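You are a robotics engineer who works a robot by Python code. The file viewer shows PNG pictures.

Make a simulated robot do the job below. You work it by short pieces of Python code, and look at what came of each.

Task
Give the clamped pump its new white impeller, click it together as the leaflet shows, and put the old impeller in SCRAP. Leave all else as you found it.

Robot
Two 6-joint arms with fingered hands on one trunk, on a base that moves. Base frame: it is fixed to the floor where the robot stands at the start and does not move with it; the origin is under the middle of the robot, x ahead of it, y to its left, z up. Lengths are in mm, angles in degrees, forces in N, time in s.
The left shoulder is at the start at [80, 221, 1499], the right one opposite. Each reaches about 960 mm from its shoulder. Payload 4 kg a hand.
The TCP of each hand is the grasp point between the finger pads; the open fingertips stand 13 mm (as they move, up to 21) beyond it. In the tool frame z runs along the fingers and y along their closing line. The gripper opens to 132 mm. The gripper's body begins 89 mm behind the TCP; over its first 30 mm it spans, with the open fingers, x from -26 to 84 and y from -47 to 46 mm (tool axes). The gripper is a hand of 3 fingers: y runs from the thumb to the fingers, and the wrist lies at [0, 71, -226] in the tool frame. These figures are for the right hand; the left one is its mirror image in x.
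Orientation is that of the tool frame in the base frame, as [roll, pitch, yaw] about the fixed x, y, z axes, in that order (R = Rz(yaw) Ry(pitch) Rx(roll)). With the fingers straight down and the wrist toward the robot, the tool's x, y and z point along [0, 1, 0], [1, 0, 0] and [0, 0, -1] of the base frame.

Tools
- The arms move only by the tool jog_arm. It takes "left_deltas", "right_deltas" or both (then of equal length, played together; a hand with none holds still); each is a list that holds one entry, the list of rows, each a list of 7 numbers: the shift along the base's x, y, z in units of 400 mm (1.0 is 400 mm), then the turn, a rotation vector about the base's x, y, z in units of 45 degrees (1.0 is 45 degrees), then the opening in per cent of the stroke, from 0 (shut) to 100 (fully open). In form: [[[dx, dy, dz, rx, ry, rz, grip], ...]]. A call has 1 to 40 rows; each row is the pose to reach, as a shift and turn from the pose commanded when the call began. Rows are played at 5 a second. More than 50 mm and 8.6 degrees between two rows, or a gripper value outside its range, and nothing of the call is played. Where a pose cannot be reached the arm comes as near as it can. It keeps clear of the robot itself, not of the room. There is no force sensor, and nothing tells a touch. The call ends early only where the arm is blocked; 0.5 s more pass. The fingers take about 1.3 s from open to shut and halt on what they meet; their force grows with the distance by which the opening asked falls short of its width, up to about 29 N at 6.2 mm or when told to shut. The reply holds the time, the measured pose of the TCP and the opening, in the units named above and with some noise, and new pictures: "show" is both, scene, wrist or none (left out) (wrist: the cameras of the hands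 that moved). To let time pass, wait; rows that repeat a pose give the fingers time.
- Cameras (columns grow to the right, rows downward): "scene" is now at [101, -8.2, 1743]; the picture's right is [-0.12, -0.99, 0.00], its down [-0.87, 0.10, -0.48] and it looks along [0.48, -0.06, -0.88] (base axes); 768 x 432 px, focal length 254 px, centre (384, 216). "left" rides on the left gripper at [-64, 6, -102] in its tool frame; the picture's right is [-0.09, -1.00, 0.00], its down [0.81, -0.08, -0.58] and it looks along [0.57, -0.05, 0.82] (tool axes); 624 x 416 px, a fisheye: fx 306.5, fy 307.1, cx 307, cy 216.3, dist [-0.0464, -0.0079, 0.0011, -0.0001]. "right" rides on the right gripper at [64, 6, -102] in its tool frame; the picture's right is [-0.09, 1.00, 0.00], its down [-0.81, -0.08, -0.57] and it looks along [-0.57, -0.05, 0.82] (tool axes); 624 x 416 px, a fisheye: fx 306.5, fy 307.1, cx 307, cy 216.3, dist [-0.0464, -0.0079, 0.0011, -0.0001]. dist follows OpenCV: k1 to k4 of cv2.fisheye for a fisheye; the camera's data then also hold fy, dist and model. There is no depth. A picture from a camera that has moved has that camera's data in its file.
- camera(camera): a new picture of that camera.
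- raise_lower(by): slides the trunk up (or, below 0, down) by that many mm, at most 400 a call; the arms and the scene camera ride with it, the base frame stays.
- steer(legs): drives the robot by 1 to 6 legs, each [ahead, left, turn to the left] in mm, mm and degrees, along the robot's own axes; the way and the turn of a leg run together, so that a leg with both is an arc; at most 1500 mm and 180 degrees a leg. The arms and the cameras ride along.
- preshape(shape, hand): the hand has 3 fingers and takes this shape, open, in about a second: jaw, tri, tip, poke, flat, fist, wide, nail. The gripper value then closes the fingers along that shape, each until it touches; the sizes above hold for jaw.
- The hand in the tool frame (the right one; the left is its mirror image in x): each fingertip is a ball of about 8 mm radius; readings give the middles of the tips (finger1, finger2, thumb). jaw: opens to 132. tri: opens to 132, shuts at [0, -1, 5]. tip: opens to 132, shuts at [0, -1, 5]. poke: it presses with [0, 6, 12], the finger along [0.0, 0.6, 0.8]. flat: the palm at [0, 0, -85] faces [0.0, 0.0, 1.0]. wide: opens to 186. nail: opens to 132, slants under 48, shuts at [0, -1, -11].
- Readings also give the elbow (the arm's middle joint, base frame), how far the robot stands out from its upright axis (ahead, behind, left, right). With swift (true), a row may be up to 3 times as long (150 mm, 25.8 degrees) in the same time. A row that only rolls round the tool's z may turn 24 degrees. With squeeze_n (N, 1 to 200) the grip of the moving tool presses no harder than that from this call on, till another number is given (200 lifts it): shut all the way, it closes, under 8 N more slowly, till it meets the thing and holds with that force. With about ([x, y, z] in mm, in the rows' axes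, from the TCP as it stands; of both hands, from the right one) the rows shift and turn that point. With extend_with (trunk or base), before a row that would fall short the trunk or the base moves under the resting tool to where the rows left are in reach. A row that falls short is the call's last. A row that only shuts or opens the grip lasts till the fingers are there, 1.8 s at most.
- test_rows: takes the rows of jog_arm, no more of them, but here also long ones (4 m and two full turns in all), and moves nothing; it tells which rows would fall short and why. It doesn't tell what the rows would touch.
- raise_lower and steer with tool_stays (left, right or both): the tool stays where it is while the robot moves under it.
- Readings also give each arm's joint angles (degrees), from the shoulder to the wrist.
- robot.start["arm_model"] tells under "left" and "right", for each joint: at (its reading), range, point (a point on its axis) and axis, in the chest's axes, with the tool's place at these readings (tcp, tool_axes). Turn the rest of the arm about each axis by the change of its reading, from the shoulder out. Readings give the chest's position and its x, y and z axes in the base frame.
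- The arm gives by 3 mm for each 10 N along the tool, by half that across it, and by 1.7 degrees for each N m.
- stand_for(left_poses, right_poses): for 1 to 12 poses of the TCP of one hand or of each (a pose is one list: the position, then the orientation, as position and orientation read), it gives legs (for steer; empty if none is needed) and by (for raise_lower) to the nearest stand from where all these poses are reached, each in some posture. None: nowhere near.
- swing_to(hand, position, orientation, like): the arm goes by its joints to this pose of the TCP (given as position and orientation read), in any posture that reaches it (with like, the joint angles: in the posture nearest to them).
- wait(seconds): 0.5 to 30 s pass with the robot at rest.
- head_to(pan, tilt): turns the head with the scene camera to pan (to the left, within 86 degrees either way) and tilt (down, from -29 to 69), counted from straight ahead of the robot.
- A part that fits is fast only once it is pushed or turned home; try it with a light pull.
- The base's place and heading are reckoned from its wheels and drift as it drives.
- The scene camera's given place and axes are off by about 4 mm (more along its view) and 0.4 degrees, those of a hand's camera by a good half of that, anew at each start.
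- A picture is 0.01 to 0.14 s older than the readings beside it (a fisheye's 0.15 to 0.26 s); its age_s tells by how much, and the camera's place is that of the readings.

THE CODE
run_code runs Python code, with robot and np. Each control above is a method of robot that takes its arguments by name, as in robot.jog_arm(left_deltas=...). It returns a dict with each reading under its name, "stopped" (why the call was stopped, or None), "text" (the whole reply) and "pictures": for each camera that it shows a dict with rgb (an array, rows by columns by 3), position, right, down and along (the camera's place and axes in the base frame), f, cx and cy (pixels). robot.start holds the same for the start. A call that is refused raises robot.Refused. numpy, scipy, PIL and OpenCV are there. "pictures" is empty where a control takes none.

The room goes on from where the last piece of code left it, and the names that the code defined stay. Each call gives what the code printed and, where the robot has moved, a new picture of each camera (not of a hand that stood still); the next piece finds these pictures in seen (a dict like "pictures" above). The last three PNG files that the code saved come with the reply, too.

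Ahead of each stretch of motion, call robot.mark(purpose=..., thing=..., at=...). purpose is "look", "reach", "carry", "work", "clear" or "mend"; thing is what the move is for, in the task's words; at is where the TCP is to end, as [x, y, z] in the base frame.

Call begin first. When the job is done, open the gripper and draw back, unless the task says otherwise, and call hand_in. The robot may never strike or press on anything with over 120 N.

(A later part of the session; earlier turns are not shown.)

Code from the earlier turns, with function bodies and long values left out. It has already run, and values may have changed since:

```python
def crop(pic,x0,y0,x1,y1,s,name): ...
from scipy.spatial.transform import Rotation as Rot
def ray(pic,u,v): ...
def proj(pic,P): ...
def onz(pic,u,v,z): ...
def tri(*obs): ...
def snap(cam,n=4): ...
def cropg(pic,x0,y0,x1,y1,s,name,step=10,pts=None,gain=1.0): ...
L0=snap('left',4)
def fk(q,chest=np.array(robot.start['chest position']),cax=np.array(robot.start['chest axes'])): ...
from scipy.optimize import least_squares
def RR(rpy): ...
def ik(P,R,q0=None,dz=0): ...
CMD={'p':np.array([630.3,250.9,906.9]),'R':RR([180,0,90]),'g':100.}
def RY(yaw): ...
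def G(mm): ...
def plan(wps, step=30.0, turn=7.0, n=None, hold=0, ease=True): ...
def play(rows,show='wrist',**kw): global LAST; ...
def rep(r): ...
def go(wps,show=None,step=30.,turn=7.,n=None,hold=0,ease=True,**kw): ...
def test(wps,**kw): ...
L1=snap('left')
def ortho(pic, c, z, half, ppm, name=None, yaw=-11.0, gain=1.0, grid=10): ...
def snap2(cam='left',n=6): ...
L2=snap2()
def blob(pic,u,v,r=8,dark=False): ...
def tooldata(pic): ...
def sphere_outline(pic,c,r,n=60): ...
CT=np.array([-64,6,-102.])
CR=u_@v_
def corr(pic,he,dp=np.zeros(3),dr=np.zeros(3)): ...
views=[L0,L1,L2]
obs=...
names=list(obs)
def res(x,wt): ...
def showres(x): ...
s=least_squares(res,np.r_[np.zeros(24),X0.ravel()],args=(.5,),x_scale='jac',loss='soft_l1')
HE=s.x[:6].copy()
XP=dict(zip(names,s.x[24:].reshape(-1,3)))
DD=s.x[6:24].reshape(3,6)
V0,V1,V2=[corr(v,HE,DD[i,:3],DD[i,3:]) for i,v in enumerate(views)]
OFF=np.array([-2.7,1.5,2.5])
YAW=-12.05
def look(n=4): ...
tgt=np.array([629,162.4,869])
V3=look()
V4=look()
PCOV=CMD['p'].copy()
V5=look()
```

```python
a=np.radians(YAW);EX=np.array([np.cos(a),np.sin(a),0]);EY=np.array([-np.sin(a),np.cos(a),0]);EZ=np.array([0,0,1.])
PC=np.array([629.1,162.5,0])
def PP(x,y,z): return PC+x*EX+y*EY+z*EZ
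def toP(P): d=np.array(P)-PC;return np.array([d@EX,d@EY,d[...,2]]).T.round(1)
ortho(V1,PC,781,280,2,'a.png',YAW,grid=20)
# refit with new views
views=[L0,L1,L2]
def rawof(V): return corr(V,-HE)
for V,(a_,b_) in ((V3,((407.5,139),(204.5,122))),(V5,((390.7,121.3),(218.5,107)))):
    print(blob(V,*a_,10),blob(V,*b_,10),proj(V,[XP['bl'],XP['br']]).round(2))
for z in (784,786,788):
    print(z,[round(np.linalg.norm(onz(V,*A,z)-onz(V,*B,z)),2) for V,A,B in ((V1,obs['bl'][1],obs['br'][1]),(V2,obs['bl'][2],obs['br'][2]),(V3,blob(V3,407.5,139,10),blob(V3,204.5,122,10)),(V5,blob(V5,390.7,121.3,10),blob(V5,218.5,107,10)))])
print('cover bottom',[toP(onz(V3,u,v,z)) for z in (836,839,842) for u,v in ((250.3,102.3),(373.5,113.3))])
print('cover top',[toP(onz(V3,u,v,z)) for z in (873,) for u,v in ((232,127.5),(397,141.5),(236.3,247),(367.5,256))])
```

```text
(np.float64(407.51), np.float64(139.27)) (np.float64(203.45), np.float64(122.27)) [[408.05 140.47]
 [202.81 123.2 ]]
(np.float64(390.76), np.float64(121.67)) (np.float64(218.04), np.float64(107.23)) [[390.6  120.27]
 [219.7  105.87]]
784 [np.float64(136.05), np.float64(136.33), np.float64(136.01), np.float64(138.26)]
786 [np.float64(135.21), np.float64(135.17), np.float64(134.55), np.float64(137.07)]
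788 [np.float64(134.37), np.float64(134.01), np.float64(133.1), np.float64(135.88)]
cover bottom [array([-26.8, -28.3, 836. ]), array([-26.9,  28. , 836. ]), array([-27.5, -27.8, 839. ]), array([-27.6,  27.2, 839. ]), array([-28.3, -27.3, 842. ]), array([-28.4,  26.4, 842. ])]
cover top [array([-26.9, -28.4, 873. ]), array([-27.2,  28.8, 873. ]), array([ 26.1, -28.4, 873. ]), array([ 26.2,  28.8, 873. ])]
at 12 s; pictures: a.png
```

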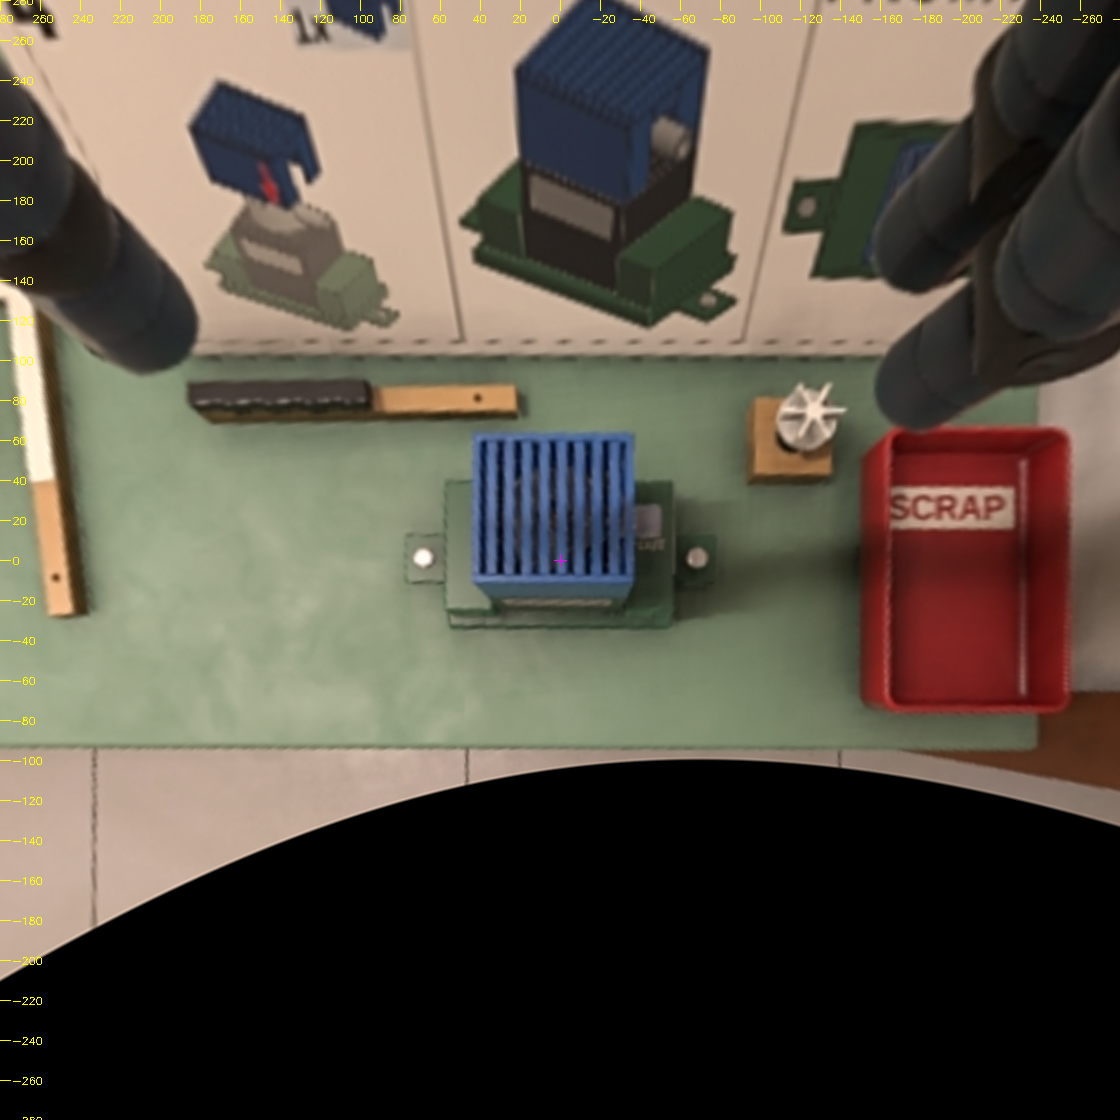

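```python
COVT=PP(25,160,814.5)
robot.mark(purpose='carry',thing='blue cover, to the table beside the pump',at=COVT.tolist())
go([(PP(10,75,912)-OFF,None,None),(PP(24,152,860)-OFF,None,None),(PP(25,160,826)-OFF,None,None)],step=30)
V6=look()
cropg(V6,130,40,490,330,3.5,'a.png',20,gain=1.3)
```

```text
t 14.1 stopped None | cmd [689.7 312.3 823.5] pos [687.8, 312.9, 824.0] ori [-179.9, 0.1, -12.0] gap 53.2 
  tips [[-12.6, 34.8, 4.9], [12.2, 35.3, 5.7], [0.0, -34.0, 3.1]] q [2.2, 36.8, 0.0, 46.1, -40.1, -75.3, -96.3] chest [3.7, -0.3, 1408.8]
at 14 s; pictures: scene, left, a.png
```

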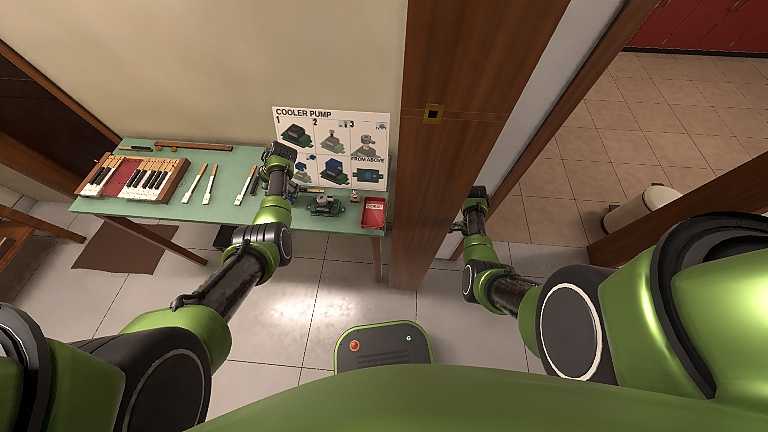

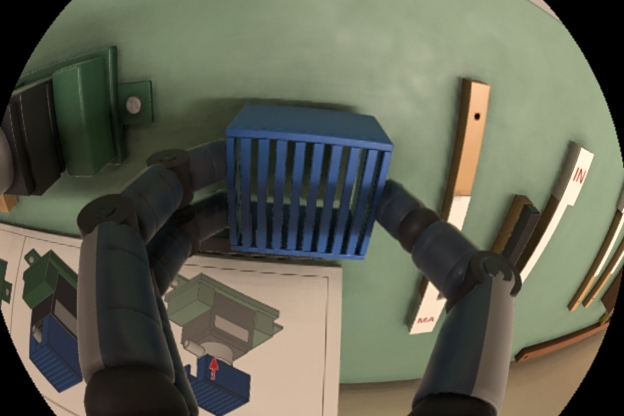

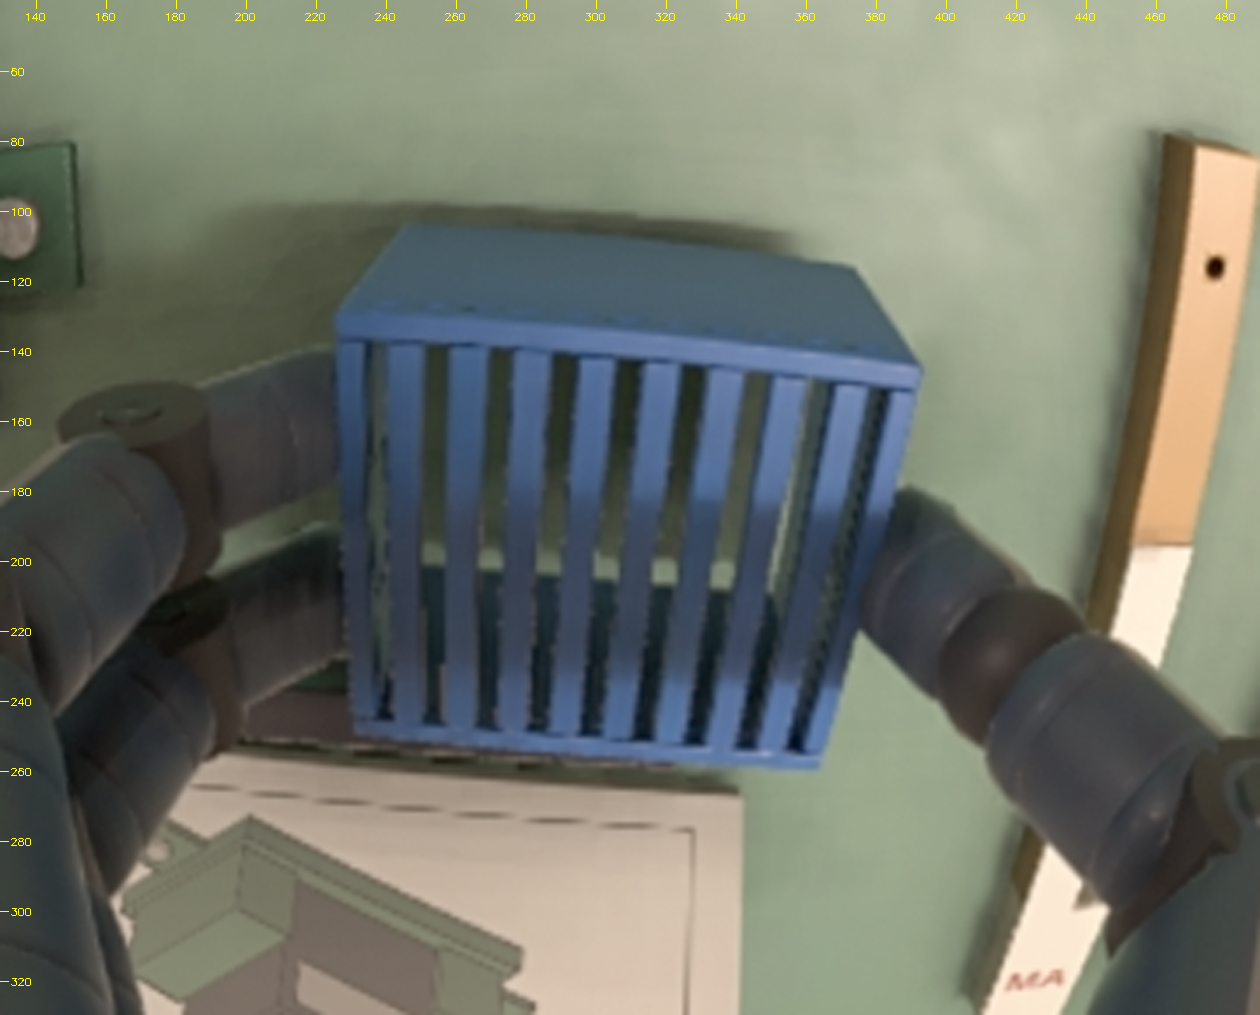

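```python
print('bolt',tri((V6,*blob(V6,133,104.5,10)),(V3,407.51,139.27),(V1,*obs['bl'][1]),(V2,*obs['bl'][2])))
print('tab',tri((V6,151.5,80.5),(V3,422,123.5),(V2,402,113.5)))
print('key hole',tri((V6,*blob(V6,477,116,5,True)),(V3,*blob(V3,570,166.5,3,True)),(V2,541.26,154.35)))
print('key bottom corner',tri((V6,462,77.5),(V2,537,135.5)), 'leaflet corner',tri((V6,341.5,266),(V5,474,231.5)))
print(V6['position'],V3['position'],V4['position'])
S6=snap('scene');cropg(S6,290,180,400,240,9,'a.png')
```

```text
bolt (array([643. , 228.2, 787.1]), [0.4, 0.4, 0.3, 0.4])
tab (array([633.7, 240. , 782.6]), [0.1, 0.4, 0.5])
key hole (array([670.2, 403.9, 787.8]), [0.5, 1.5, 2.0])
key bottom corner (array([649.6, 392.3, 789.2]), [0.3, 0.3]) leaflet corner (array([764.9, 326.1, 789. ]), [2.1, 2.1])
[626.11967899 319.80348375 925.64705027] [568.21871525 168.70673627 970.84306403] [569.01866308 168.81163111 972.54378058]
at 14 s; pictures: a.png
```

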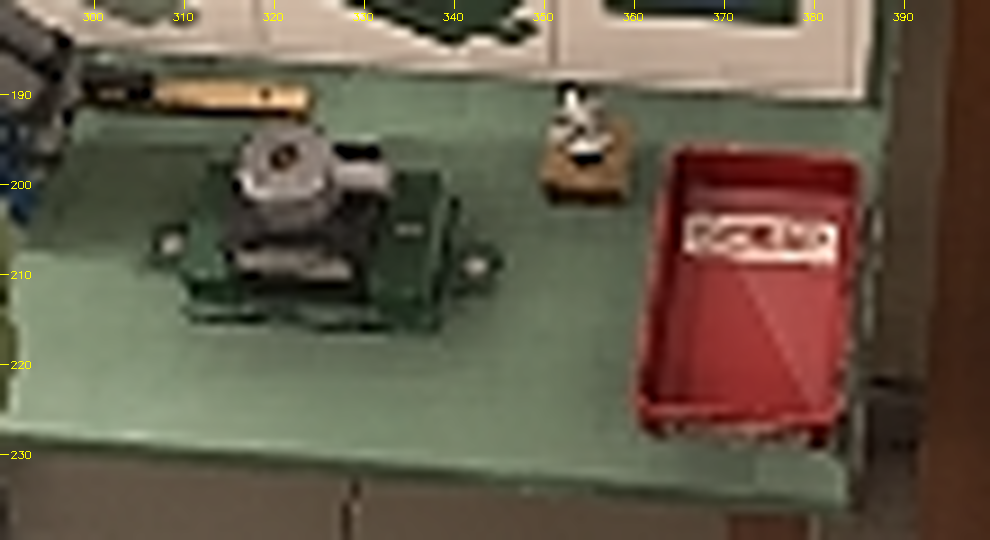

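```python
robot.mark(purpose='carry',thing='blue cover, to the table beside the pump',at=COVT.tolist())
go([(CMD['p']+[0,0,-10],None,None)],step=5)
COVCMD=CMD['p'].copy();V7=look()
robot.mark(purpose='clear',thing='blue cover',at=(COVT+[0,0,40]).tolist())
play([[0,0,0,0,0,0,G(74)]],None)
V8=look()
cropg(V7,130,40,490,330,2.5,'a.png',20,gain=1.3);cropg(V8,130,40,490,330,2.5,'b.png',20,gain=1.3)
```

```text
t 15.1 stopped None | cmd [689.7 312.3 813.5] pos [686.8, 313.3, 814.1] ori [-180.0, 0.0, -12.0] gap 53.2 
  tips [[-12.6, 34.8, 4.9], [12.2, 35.3, 5.7], [0.0, -34.0, 3.1]] q [2.2, 37.4, 0.0, 43.4, -40.6, -73.7, -94.8] chest [3.6, -0.4, 1408.8]
t 16.3 stopped None | cmd [689.7 312.3 813.5] pos [686.9, 313.1, 814.2] ori [-180.0, 0.0, -12.1] gap 73.4 
  tips [[-12.1, 45.4, 5.3], [11.3, 44.7, 5.4], [0.0, -45.4, 3.7]] q [2.2, 37.4, 0.0, 43.4, -40.6, -73.7, -94.9] chest [3.6, -0.4, 1408.8]
at 16 s; pictures: scene, left, a.png, b.png
```

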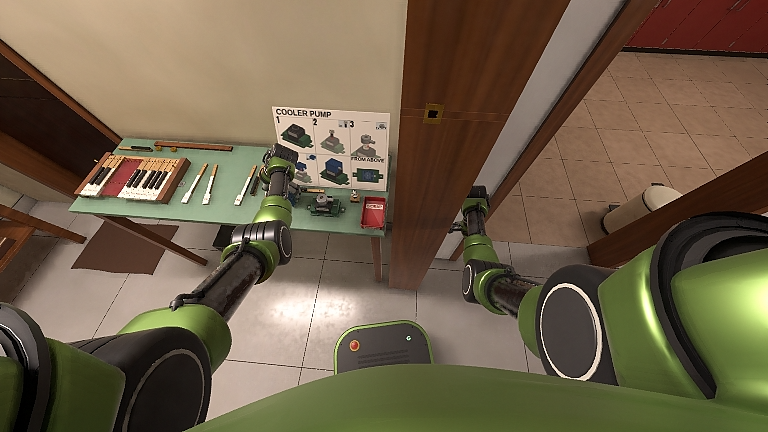

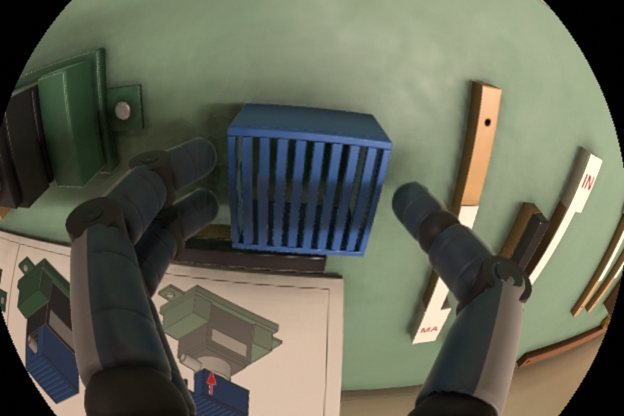

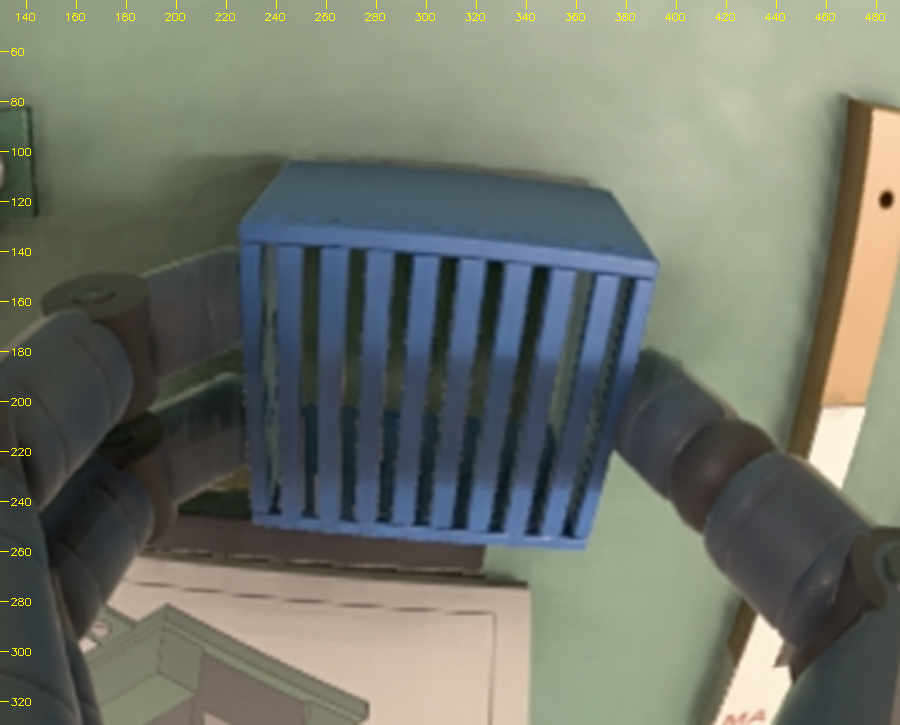

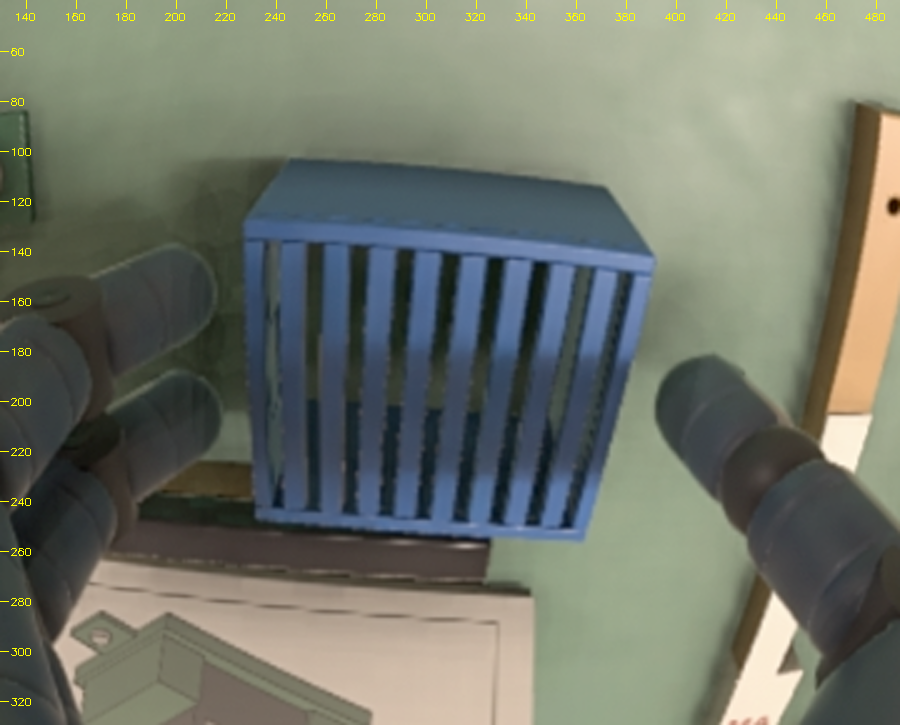

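```python
import time
robot.mark(purpose='reach',thing='grey volute of the pump',at=PP(0,0,900).tolist())
go([(CMD['p']+[0,0,32],None,None),(PP(14,105,890)-OFF,None,G(70)),(PP(0,0,900)-OFF,None,G(62))],step=30)
pics=[]
for i in range(5):
    q=robot.camera(camera='left');pics.append(q['pictures']['left']);print(q['taken'],q['pictures']['left']['age_s'],q['pictures']['left']['position'],blob(pics[-1],394,125,12));time.sleep(.2)
print(q['text'])
V9=look()
cropg(V9,190,40,430,220,5.5,'a.png',10,gain=1.4)
```

```text
t 18.5 stopped None | cmd [631.8 161.  897.5] pos [628.9, 160.0, 899.1] ori [-179.6, 0.0, -12.1] gap 61.3 
  tips [[-11.7, 37.8, 4.9], [11.8, 39.0, 4.9], [-0.1, -40.4, 3.9]] q [-13.7, 26.9, 0.0, 75.2, -41.0, -100.0, -96.5] chest [4.1, -1.9, 1409.5]
 0.211 [ 565.   168.3 1001.7] (np.float64(392.6), np.float64(123.8))
 0.211 [ 565.   168.3 1001.7] (np.float64(392.61), np.float64(123.84))
 0.211 [ 565.   168.3 1001.7] (np.float64(392.61), np.float64(123.82))
 0.211 [ 565.   168.3 1001.7] (np.float64(392.6), np.float64(123.8))
 0.211 [ 565.   168.3 1001.7] (np.float64(392.61), np.float64(123.83))
taken
at 19 s; pictures: scene, left, a.png
```

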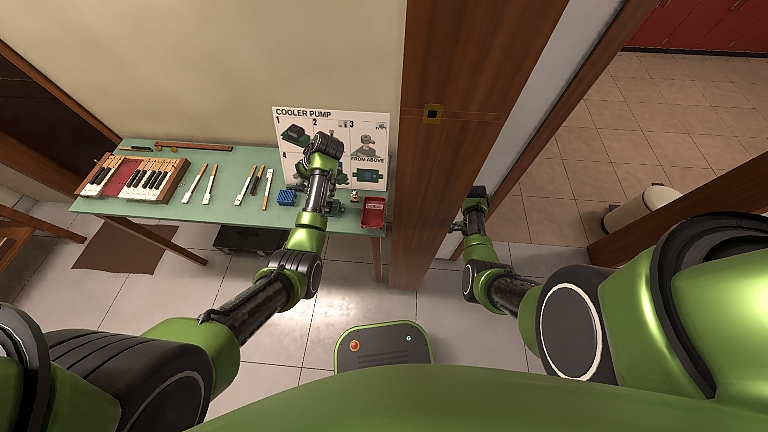

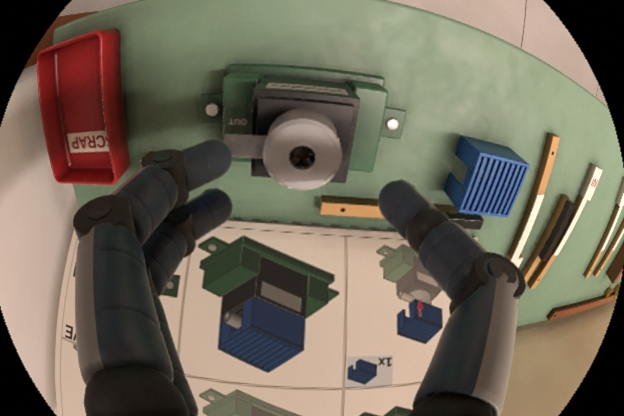

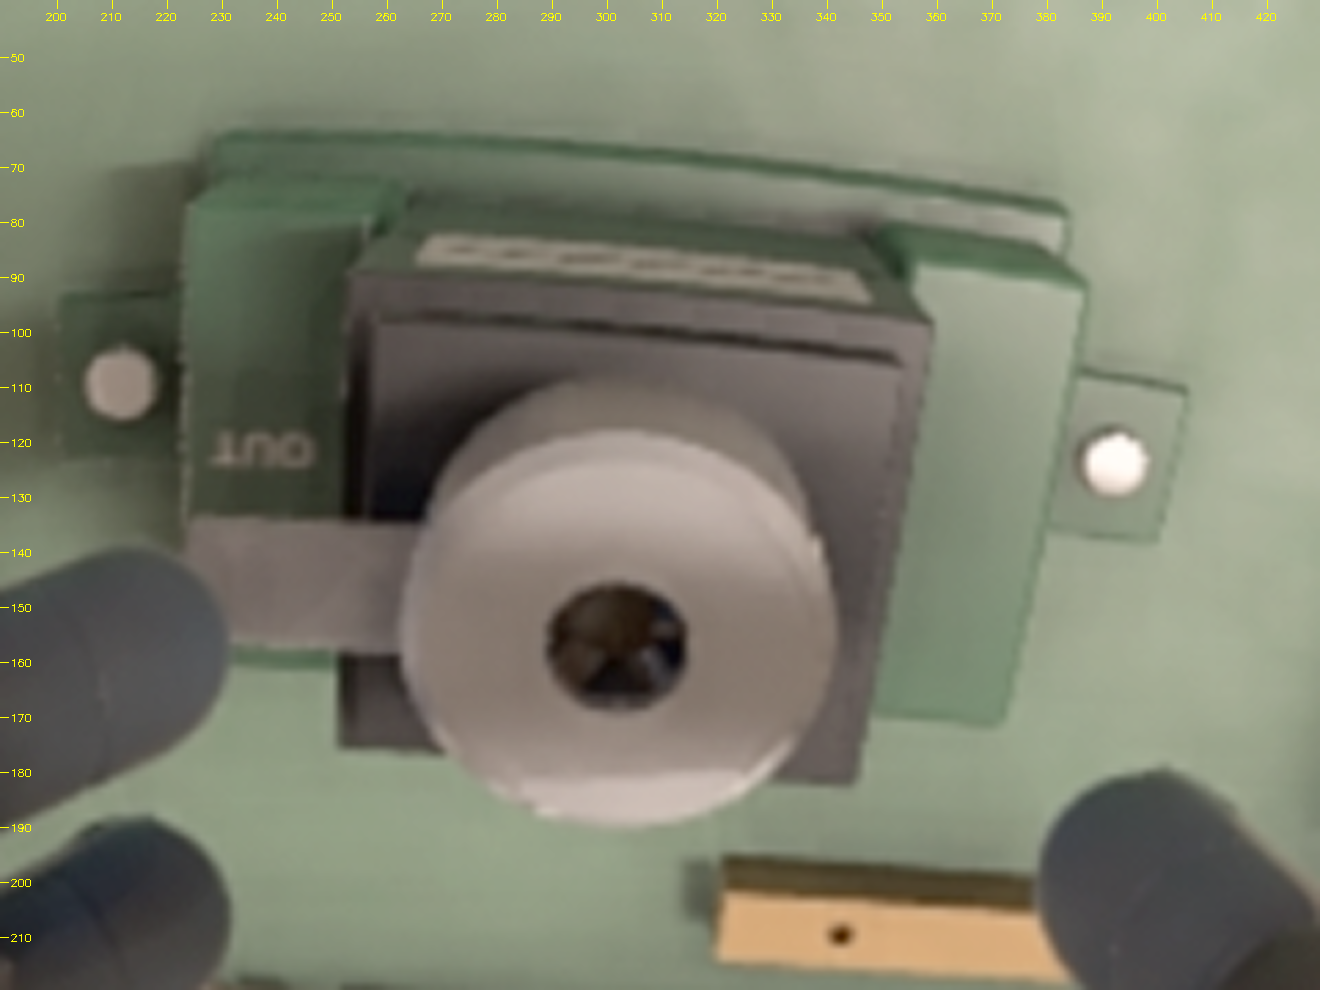

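```python
LM={'bl':PP(0,67.5,786),'br':PP(0,-67.5,786),'hole':np.array([710.8,185.3,793.])}
def loc(V,ob,sp=1.5,sr=.12,spx=.25,verbose=True):
    z=np.zeros(6)
    def f(x):
        W=corr(V,z,x[:3],x[3:]);return np.r_[x[:3]/sp,x[3:]/sr,np.concatenate([(proj(W,LM[k])[0]-np.array(o))/spx for k,o in ob.items()])]
    s=least_squares(f,np.zeros(6),diff_step=None)
    if verbose: print('loc shift',s.x.round(2),'res',(s.fun[6:]*spx).round(2))
    return corr(V,z,s.x[:3],s.x[3:])
W9=loc(V9,{'bl':blob(V9,392.6,123.8,10),'br':blob(V9,211.8,109.3,10),'hole':blob(V9,342.3,209.5,3,True)})
W3=loc(V3,{'bl':(407.51,139.27),'br':blob(V3,204,122,10)})
W2=loc(V2,{'bl':obs['bl'][2],'br':obs['br'][2]});W1=loc(V1,{'bl':obs['bl'][1],'br':obs['br'][1],'hole':obs['hole'][1]})
# volute top rim points
rim=[(302,117.7),(262.7,154),(341.6,154),(303,189.8),(272,131.5),(334,131.5),(275,178.5),(332,178)]
def circ(P):
    P=np.array(P)[:,:2];A=np.c_[2*P,np.ones(len(P))];c=np.linalg.lstsq(A,(P**2).sum(1),rcond=None)[0];return c[:2].round(2),np.sqrt(c[2]+c[0]**2+c[1]**2).round(2)
for z in (858,861,864,867):
    print(z,circ([toP(onz(W9,*p,z)) for p in rim]),toP(onz(W9,301.8,157.2,z)))
for z in (832,835,838): print('housing',z,[toP(onz(W9,*p,z)) for p in ((253.5,88.7),(359,98.3),(345.3,182),(251.3,175.5))])
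for z in (838,841,844): print('step',z,[toP(onz(W9,*p,z)) for p in ((257.5,98),(353.3,106))],'vol bottom',toP(onz(W9,302,108,z)))
for z in (848,851,854): print('pipe',z,[toP(onz(W9,*p,z)) for p in ((226,133.3),(265,134.5),(233,157),(262,158.3))])
ortho(W9,PC,852,55,9,'a.png',YAW,1.4)
```

```text
loc shift [ 0.96  2.74 -1.16  0.08  0.02 -0.02] res [ 0.04  0.21 -0.02 -0.02  0.03 -0.2 ]
loc shift [-0.15  0.01  0.54  0.01 -0.   -0.03] res [ 0.01  0.04 -0.02 -0.04]
loc shift [-0.52  0.09 -0.25  0.    0.02  0.  ] res [-0.   -0.01  0.   -0.  ]
loc shift [-0.14  0.02 -0.61  0.    0.02  0.  ] res [ 0.04  0.03  0.01  0.05 -0.05 -0.09]
858 (array([1.76, 0.63]), np.float64(19.99)) [2.80e+00 3.00e-01 8.58e+02]
861 (array([0.45, 0.5 ]), np.float64(19.58)) [1.50e+00 2.00e-01 8.61e+02]
864 (array([-0.86,  0.38]), np.float64(19.17)) [1.00e-01 1.00e-01 8.64e+02]
867 (array([-2.2,  0.3]), np.float64(18.73)) [ -1.2  -0.  867. ]
housing 832 [array([-25.9, -29.2, 832. ]), array([-25.6,  29.7, 832. ]), array([ 28.8,  29.7, 832. ]), array([ 29.3, -29.3, 832. ])]
housing 835 [array([-26.6, -28.8, 835. ]), array([-26.2,  29.1, 835. ]), array([ 27.3,  29.1, 835. ]), array([ 27.7, -28.9, 835. ])]
housing 838 [array([-27.2, -28.3, 838. ]), array([-26.8,  28.5, 838. ]), array([ 25.7,  28.5, 838. ]), array([ 26.1, -28.4, 838. ])]
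step 838 [array([-22. , -25.9, 838. ]), array([-22.,  26., 838.])] vol bottom [-17.8  -1.5 838. ]
step 841 [array([-22.7, -25.5, 841. ]), array([-22.7,  25.4, 841. ])] vol bottom [-18.6  -1.6 841. ]
step 844 [array([-23.4, -25.1, 844. ]), array([-23.4,  24.9, 844. ])] vol bottom [-19.4  -1.6 844. ]
pipe 848 [array([ -4.2, -41.1, 848. ]), array([ -4.4, -19.9, 848. ]), array([  9.8, -37.3, 848. ]), array([  9.6, -21. , 848. ])]
pipe 851 [array([ -5.3, -40.3, 851. ]), array([ -5.6, -19.6, 851. ]), array([  8.4, -36.7, 851. ]), array([  8.2, -20.7, 851. ])]
pipe 854 [array([ -6.4, -39.6, 854. ]), array([ -6.7, -19.2, 854. ]), array([  7., -36., 854.]), array([  6.8, -20.4, 854. ])]
at 19 s; pictures: a.png
```

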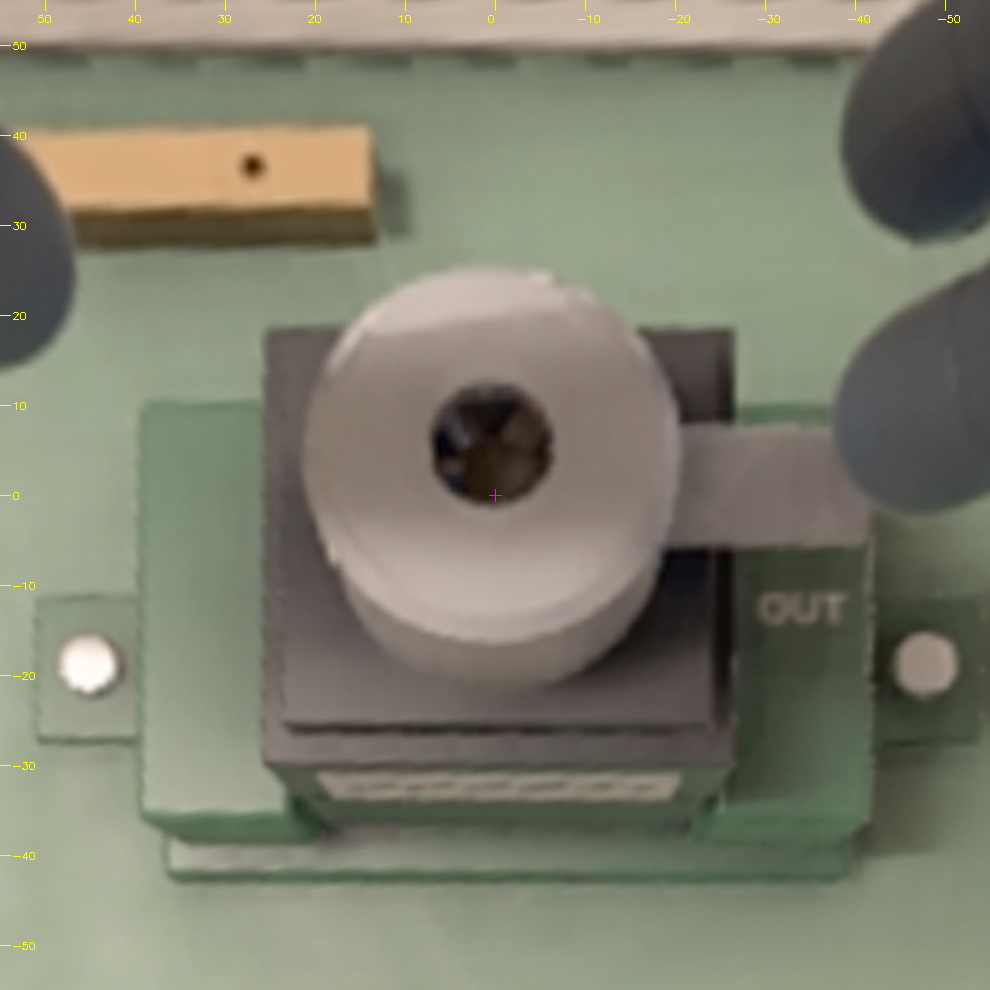

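```python
for k,P in zip(('hnr','hnl','hfl','hfr'),((-26.7,-28.6),(-26.7,28.6),(26.7,28.6),(26.7,-28.6))): LM[k]=PP(*P,836.5)
YV=-80.
RV=RY(YV)
VT=PP(0,0,859)-RV@np.array([0,1.5,0])
W=[(VT+[0,0,24]-OFF,RV,G(58))]
test(W)
print(ik(VT,RV,q0=[-10,20,0,60,-20,-50,-140],dz=-90))
for yw in (-60,-70,-80): print(yw,ik(PP(-48,125,796),RY(yw),q0=[-10,20,0,60,-20,-50,-140],dz=-90))
print(ik(PP(58,-112,815),RV,q0=[-10,20,0,60,-20,-50,-140],dz=-90))
q,_=ik(PP(-10,-185,850),RV,q0=[-10,20,0,60,-20,-50,-140],dz=-90);print(q,[toP(p-[0,0,90]) for p in fk(q)[2]],toP([478,-80,0]))
```

```text
13 every row is in reach
left fingertips at the last pose, as now bent (base frame): [[590.0, 167.0, 877.0], [593.0, 143.0, 877.0], [669.0, 169.0, 878.0]]
(array([  -8.4,   16.5,    0. ,   83.9,  -13.2,  -62.5, -159.5]), np.float64(0.0))
-60 (array([   4.6,   13.7,    0. ,   77.2,  -19.5,  -55.4, -148.6]), np.float64(0.0))
-70 (array([   6.1,   13.1,    0. ,   78.2,  -11.2,  -52.6, -162.3]), np.float64(0.0))
-80 (array([   7.6,   12.8,    0. ,   78.6,   -2. ,  -51.4, -176.9]), np.float64(0.0))
(array([ -20.6,   27.7,    0. ,   59.5,  -23.9,  -53.9, -141. ]), np.float64(0.0))
[ -30.1   18.4    0.    79.6  -26.6  -67.7 -136.4] [array([-549.5,  -56.8, 1512.5]), array([-549.5,  -56.8, 1408.9]), array([-515.8,  -67.8, 1302.2]), array([-402.8, -104.6, 1065.1]), array([-294.6, -139.8, 1042.8]), array([ -75.7, -211.2, 1075.2]), array([ -34. , -194.3, 1021.4])] [ -97.1 -268.7    0. ]
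at 19 s; pictures: scene
```

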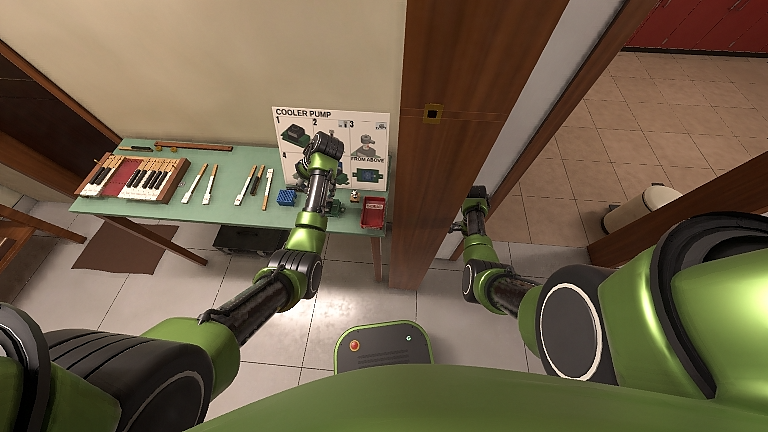

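```python
robot.mark(purpose='reach',thing='grey volute of the pump',at=VT.round(1).tolist())
go(W)
Va=look()
r=robot.wait(seconds=0.5);rep(r)
V10=look()
print(np.abs(Va['rgb'].astype(int)-V10['rgb']).mean(),Va['position'],V10['position'])
def ring(c,r,n=36): t=np.linspace(0,2*np.pi,n,endpoint=False);return np.array(c)+r*np.c_[np.cos(t),np.sin(t),0*t]
cropg(V10,170,10,470,290,4,'a.png',10,gain=1.3,pts=proj(V10,np.vstack([list(LM.values()),ring(PP(0,0,862),19.4)])))
```

```text
t 21.6 stopped None | cmd [633.3 161.3 880.5] pos [629.4, 162.0, 882.0] ori [-180.0, 0.1, -79.9] gap 59.2 
  tips [[-11.7, 37.8, 4.9], [12.2, 37.7, 6.0], [-0.1, -38.1, 4.1]] q [-8.5, 16.3, 0.0, 88.3, -13.0, -66.5, -160.4] chest [4.2, -1.4, 1407.5]
t 22.1 stopped None | cmd [633.3 161.3 880.5] pos [629.3, 161.9, 882.1] ori [-179.9, 0.1, -79.8] gap 59.2 
  tips [[-11.7, 37.8, 4.9], [12.2, 37.7, 6.0], [-0.1, -38.1, 4.1]] q [-8.5, 16.3, 0.0, 88.3, -13.0, -66.5, -160.3] chest [4.2, -1.5, 1407.5]
8.207602677103878 [613.85831904 221.32853917 983.74032251] [613.76061504 221.32911072 983.84285352]
at 22 s; pictures: scene, left, a.png
```

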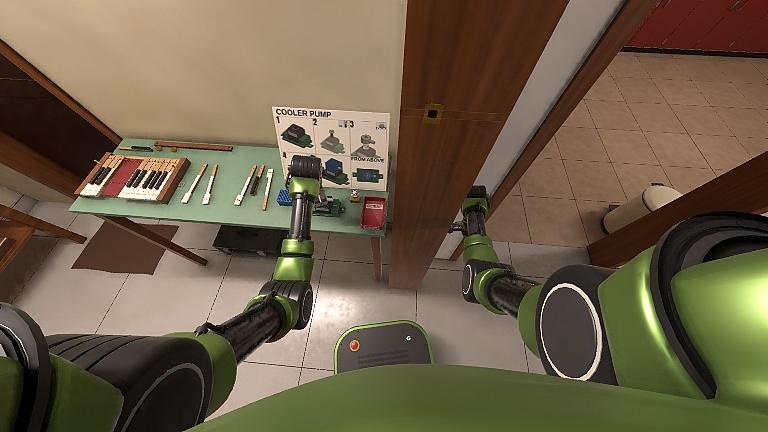

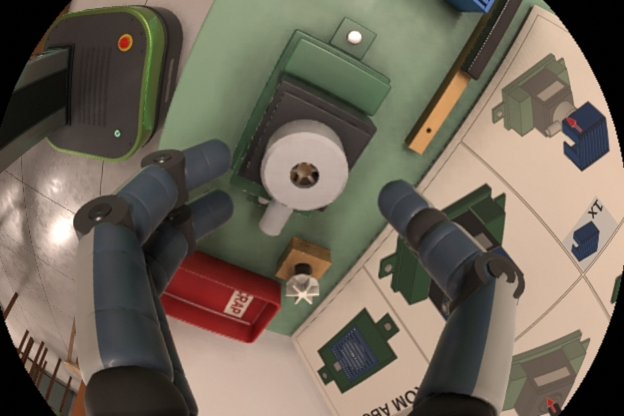

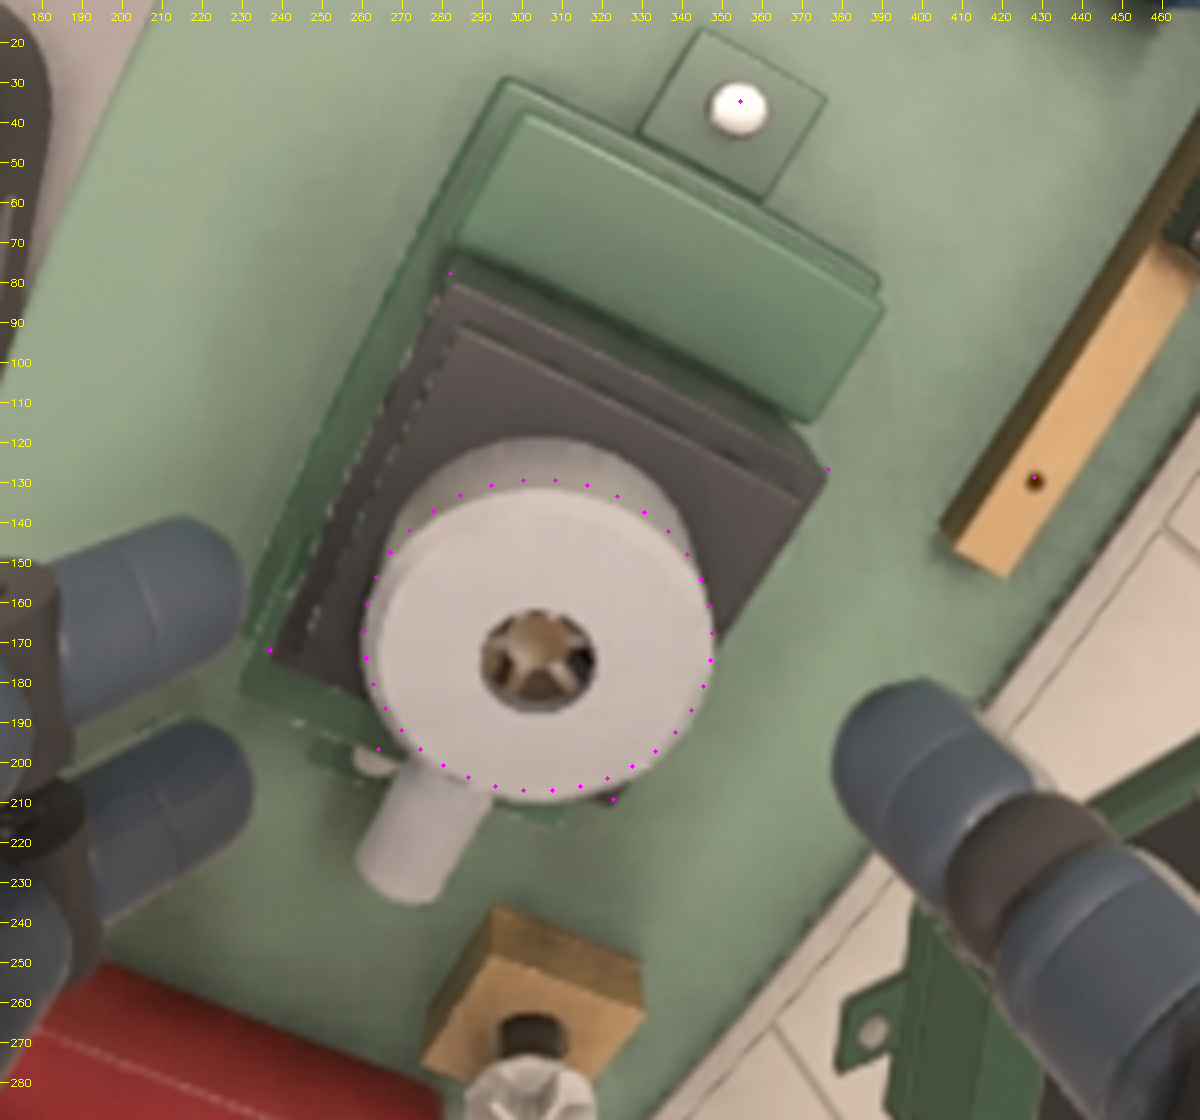

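```python
W10=loc(V10,{'bl':blob(V10,354.2,36.5,10),'hole':blob(V10,428.3,129.7,3,True),'hnl':(282.3,80),'hfl':(376.7,128.5),'hnr':(237.5,174)})
def tcp_of(W):
    Rt=tooldata(W)@CR.T@Rot.from_rotvec(HE[3:],degrees=True).as_matrix().T
    return W['position']-Rt@(CT+HE[:3]),Rt
t,Rt=tcp_of(W10);print(t,toP(t),VT,Rot.from_matrix(Rt).as_euler('xyz',degrees=True))
d=VT-t;print(d)
robot.mark(purpose='reach',thing='grey volute of the pump',at=VT.round(1).tolist())
go([(CMD['p']+d,None,G(54))],step=9)
robot.wait(seconds=0.5);V11=look()
cropg(V11,170,10,470,290,4,'a.png',10,gain=1.3)
```

```text
loc shift [-0.25  0.84 -0.1   0.03  0.01 -0.08] res [ 0.13 -0.03 -0.14 -0.03 -0.   -0.04  0.03  0.1  -0.05 -0.04]
[629.42103964 163.01633856 882.04651834] [2.00e-01 6.00e-01 8.82e+02] [630.57721163 162.76047227 859.        ] [-1.79934937e+02  1.41865497e-01 -8.00252655e+01]
[  1.15617199  -0.25586629 -23.04651834]
t 23.4 stopped None | cmd [634.4 161.  857.5] pos [629.9, 160.4, 859.2] ori [-180.0, 0.1, -79.8] gap 53.7 
  tips [[-11.8, 34.9, 4.9], [12.5, 35.0, 4.7], [-0.5, -36.2, 4.4]] q [-8.6, 16.1, 0.0, 84.8, -13.5, -62.9, -159.2] chest [4.1, -1.5, 1407.5]
at 24 s; pictures: scene, left, a.png
```

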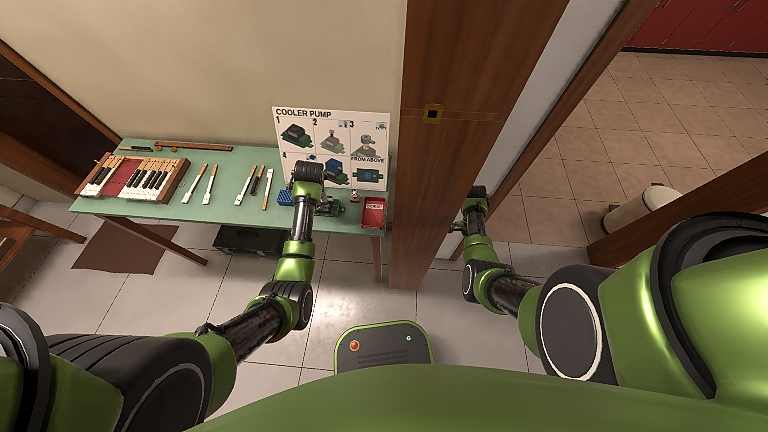

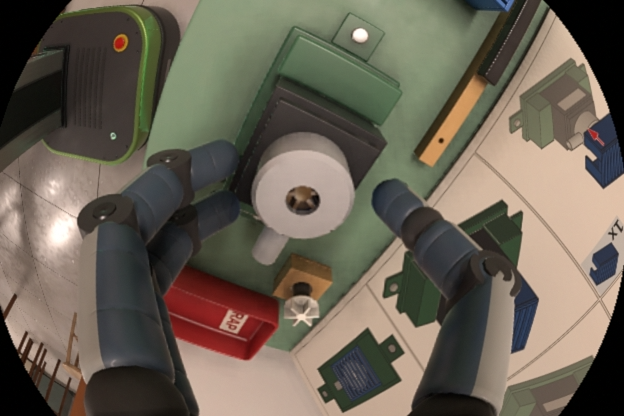

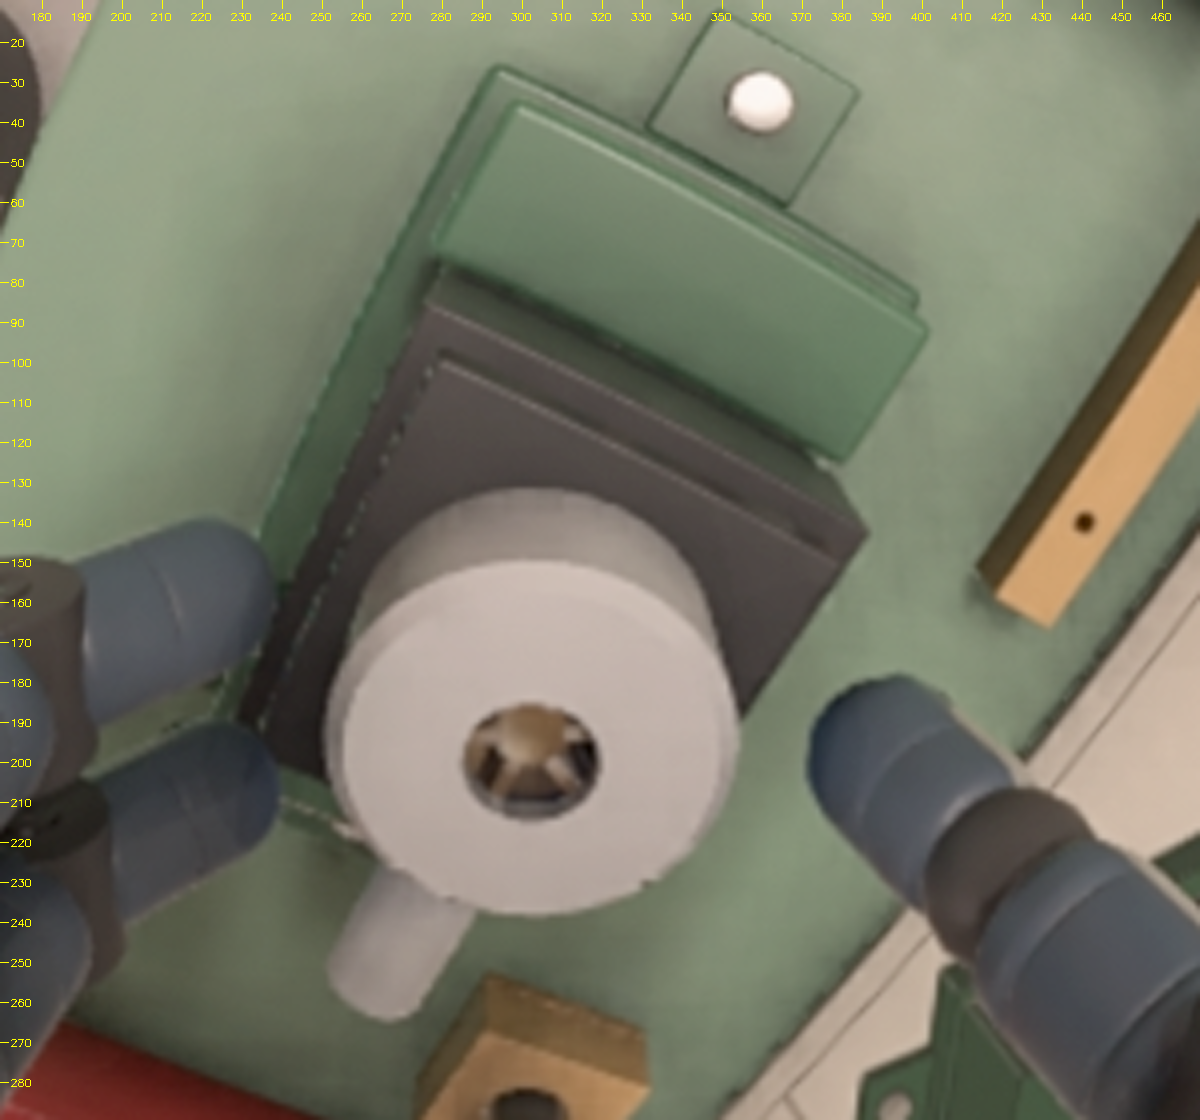

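```python
W11=loc(V11,{'bl':blob(V11,359.7,34.8,10),'hole':blob(V11,440.7,140,4,True),'hnl':(276,86.3),'hfl':(386.5,142.8),'hnr':(229,189.5)})
t,Rt=tcp_of(W11);print(toP(t),'volute in tool',Rt.T@(PP(0,0,864)-t))
play([[0,0,0,0,0,0,G(24)]],None,squeeze_n=18)
V12=look()
cropg(V12,170,10,470,290,4,'a.png',10,gain=1.3)
```

```text
loc shift [-0.14  2.46  1.37 -0.4   0.47 -0.08] res [ 0.59  0.33 -0.61 -0.29  1.31 -0.65 -0.83 -0.96 -0.77  1.74]
[1.300e+00 2.000e-01 8.611e+02] volute in tool [-0.29203624  1.26541048 -2.92575577]
t 25.1 stopped None | cmd [634.4 161.  857.5] pos [630.8, 161.6, 857.8] ori [-180.0, 0.1, -79.9] gap 32.3 
  tips [[-11.9, 23.8, 4.8], [13.1, 22.6, 4.9], [0.5, -23.3, 3.2]] q [-8.6, 16.1, 0.0, 84.7, -13.4, -62.8, -159.3] chest [4.5, -1.4, 1407.5]
at 25 s; pictures: scene, left, a.png
```

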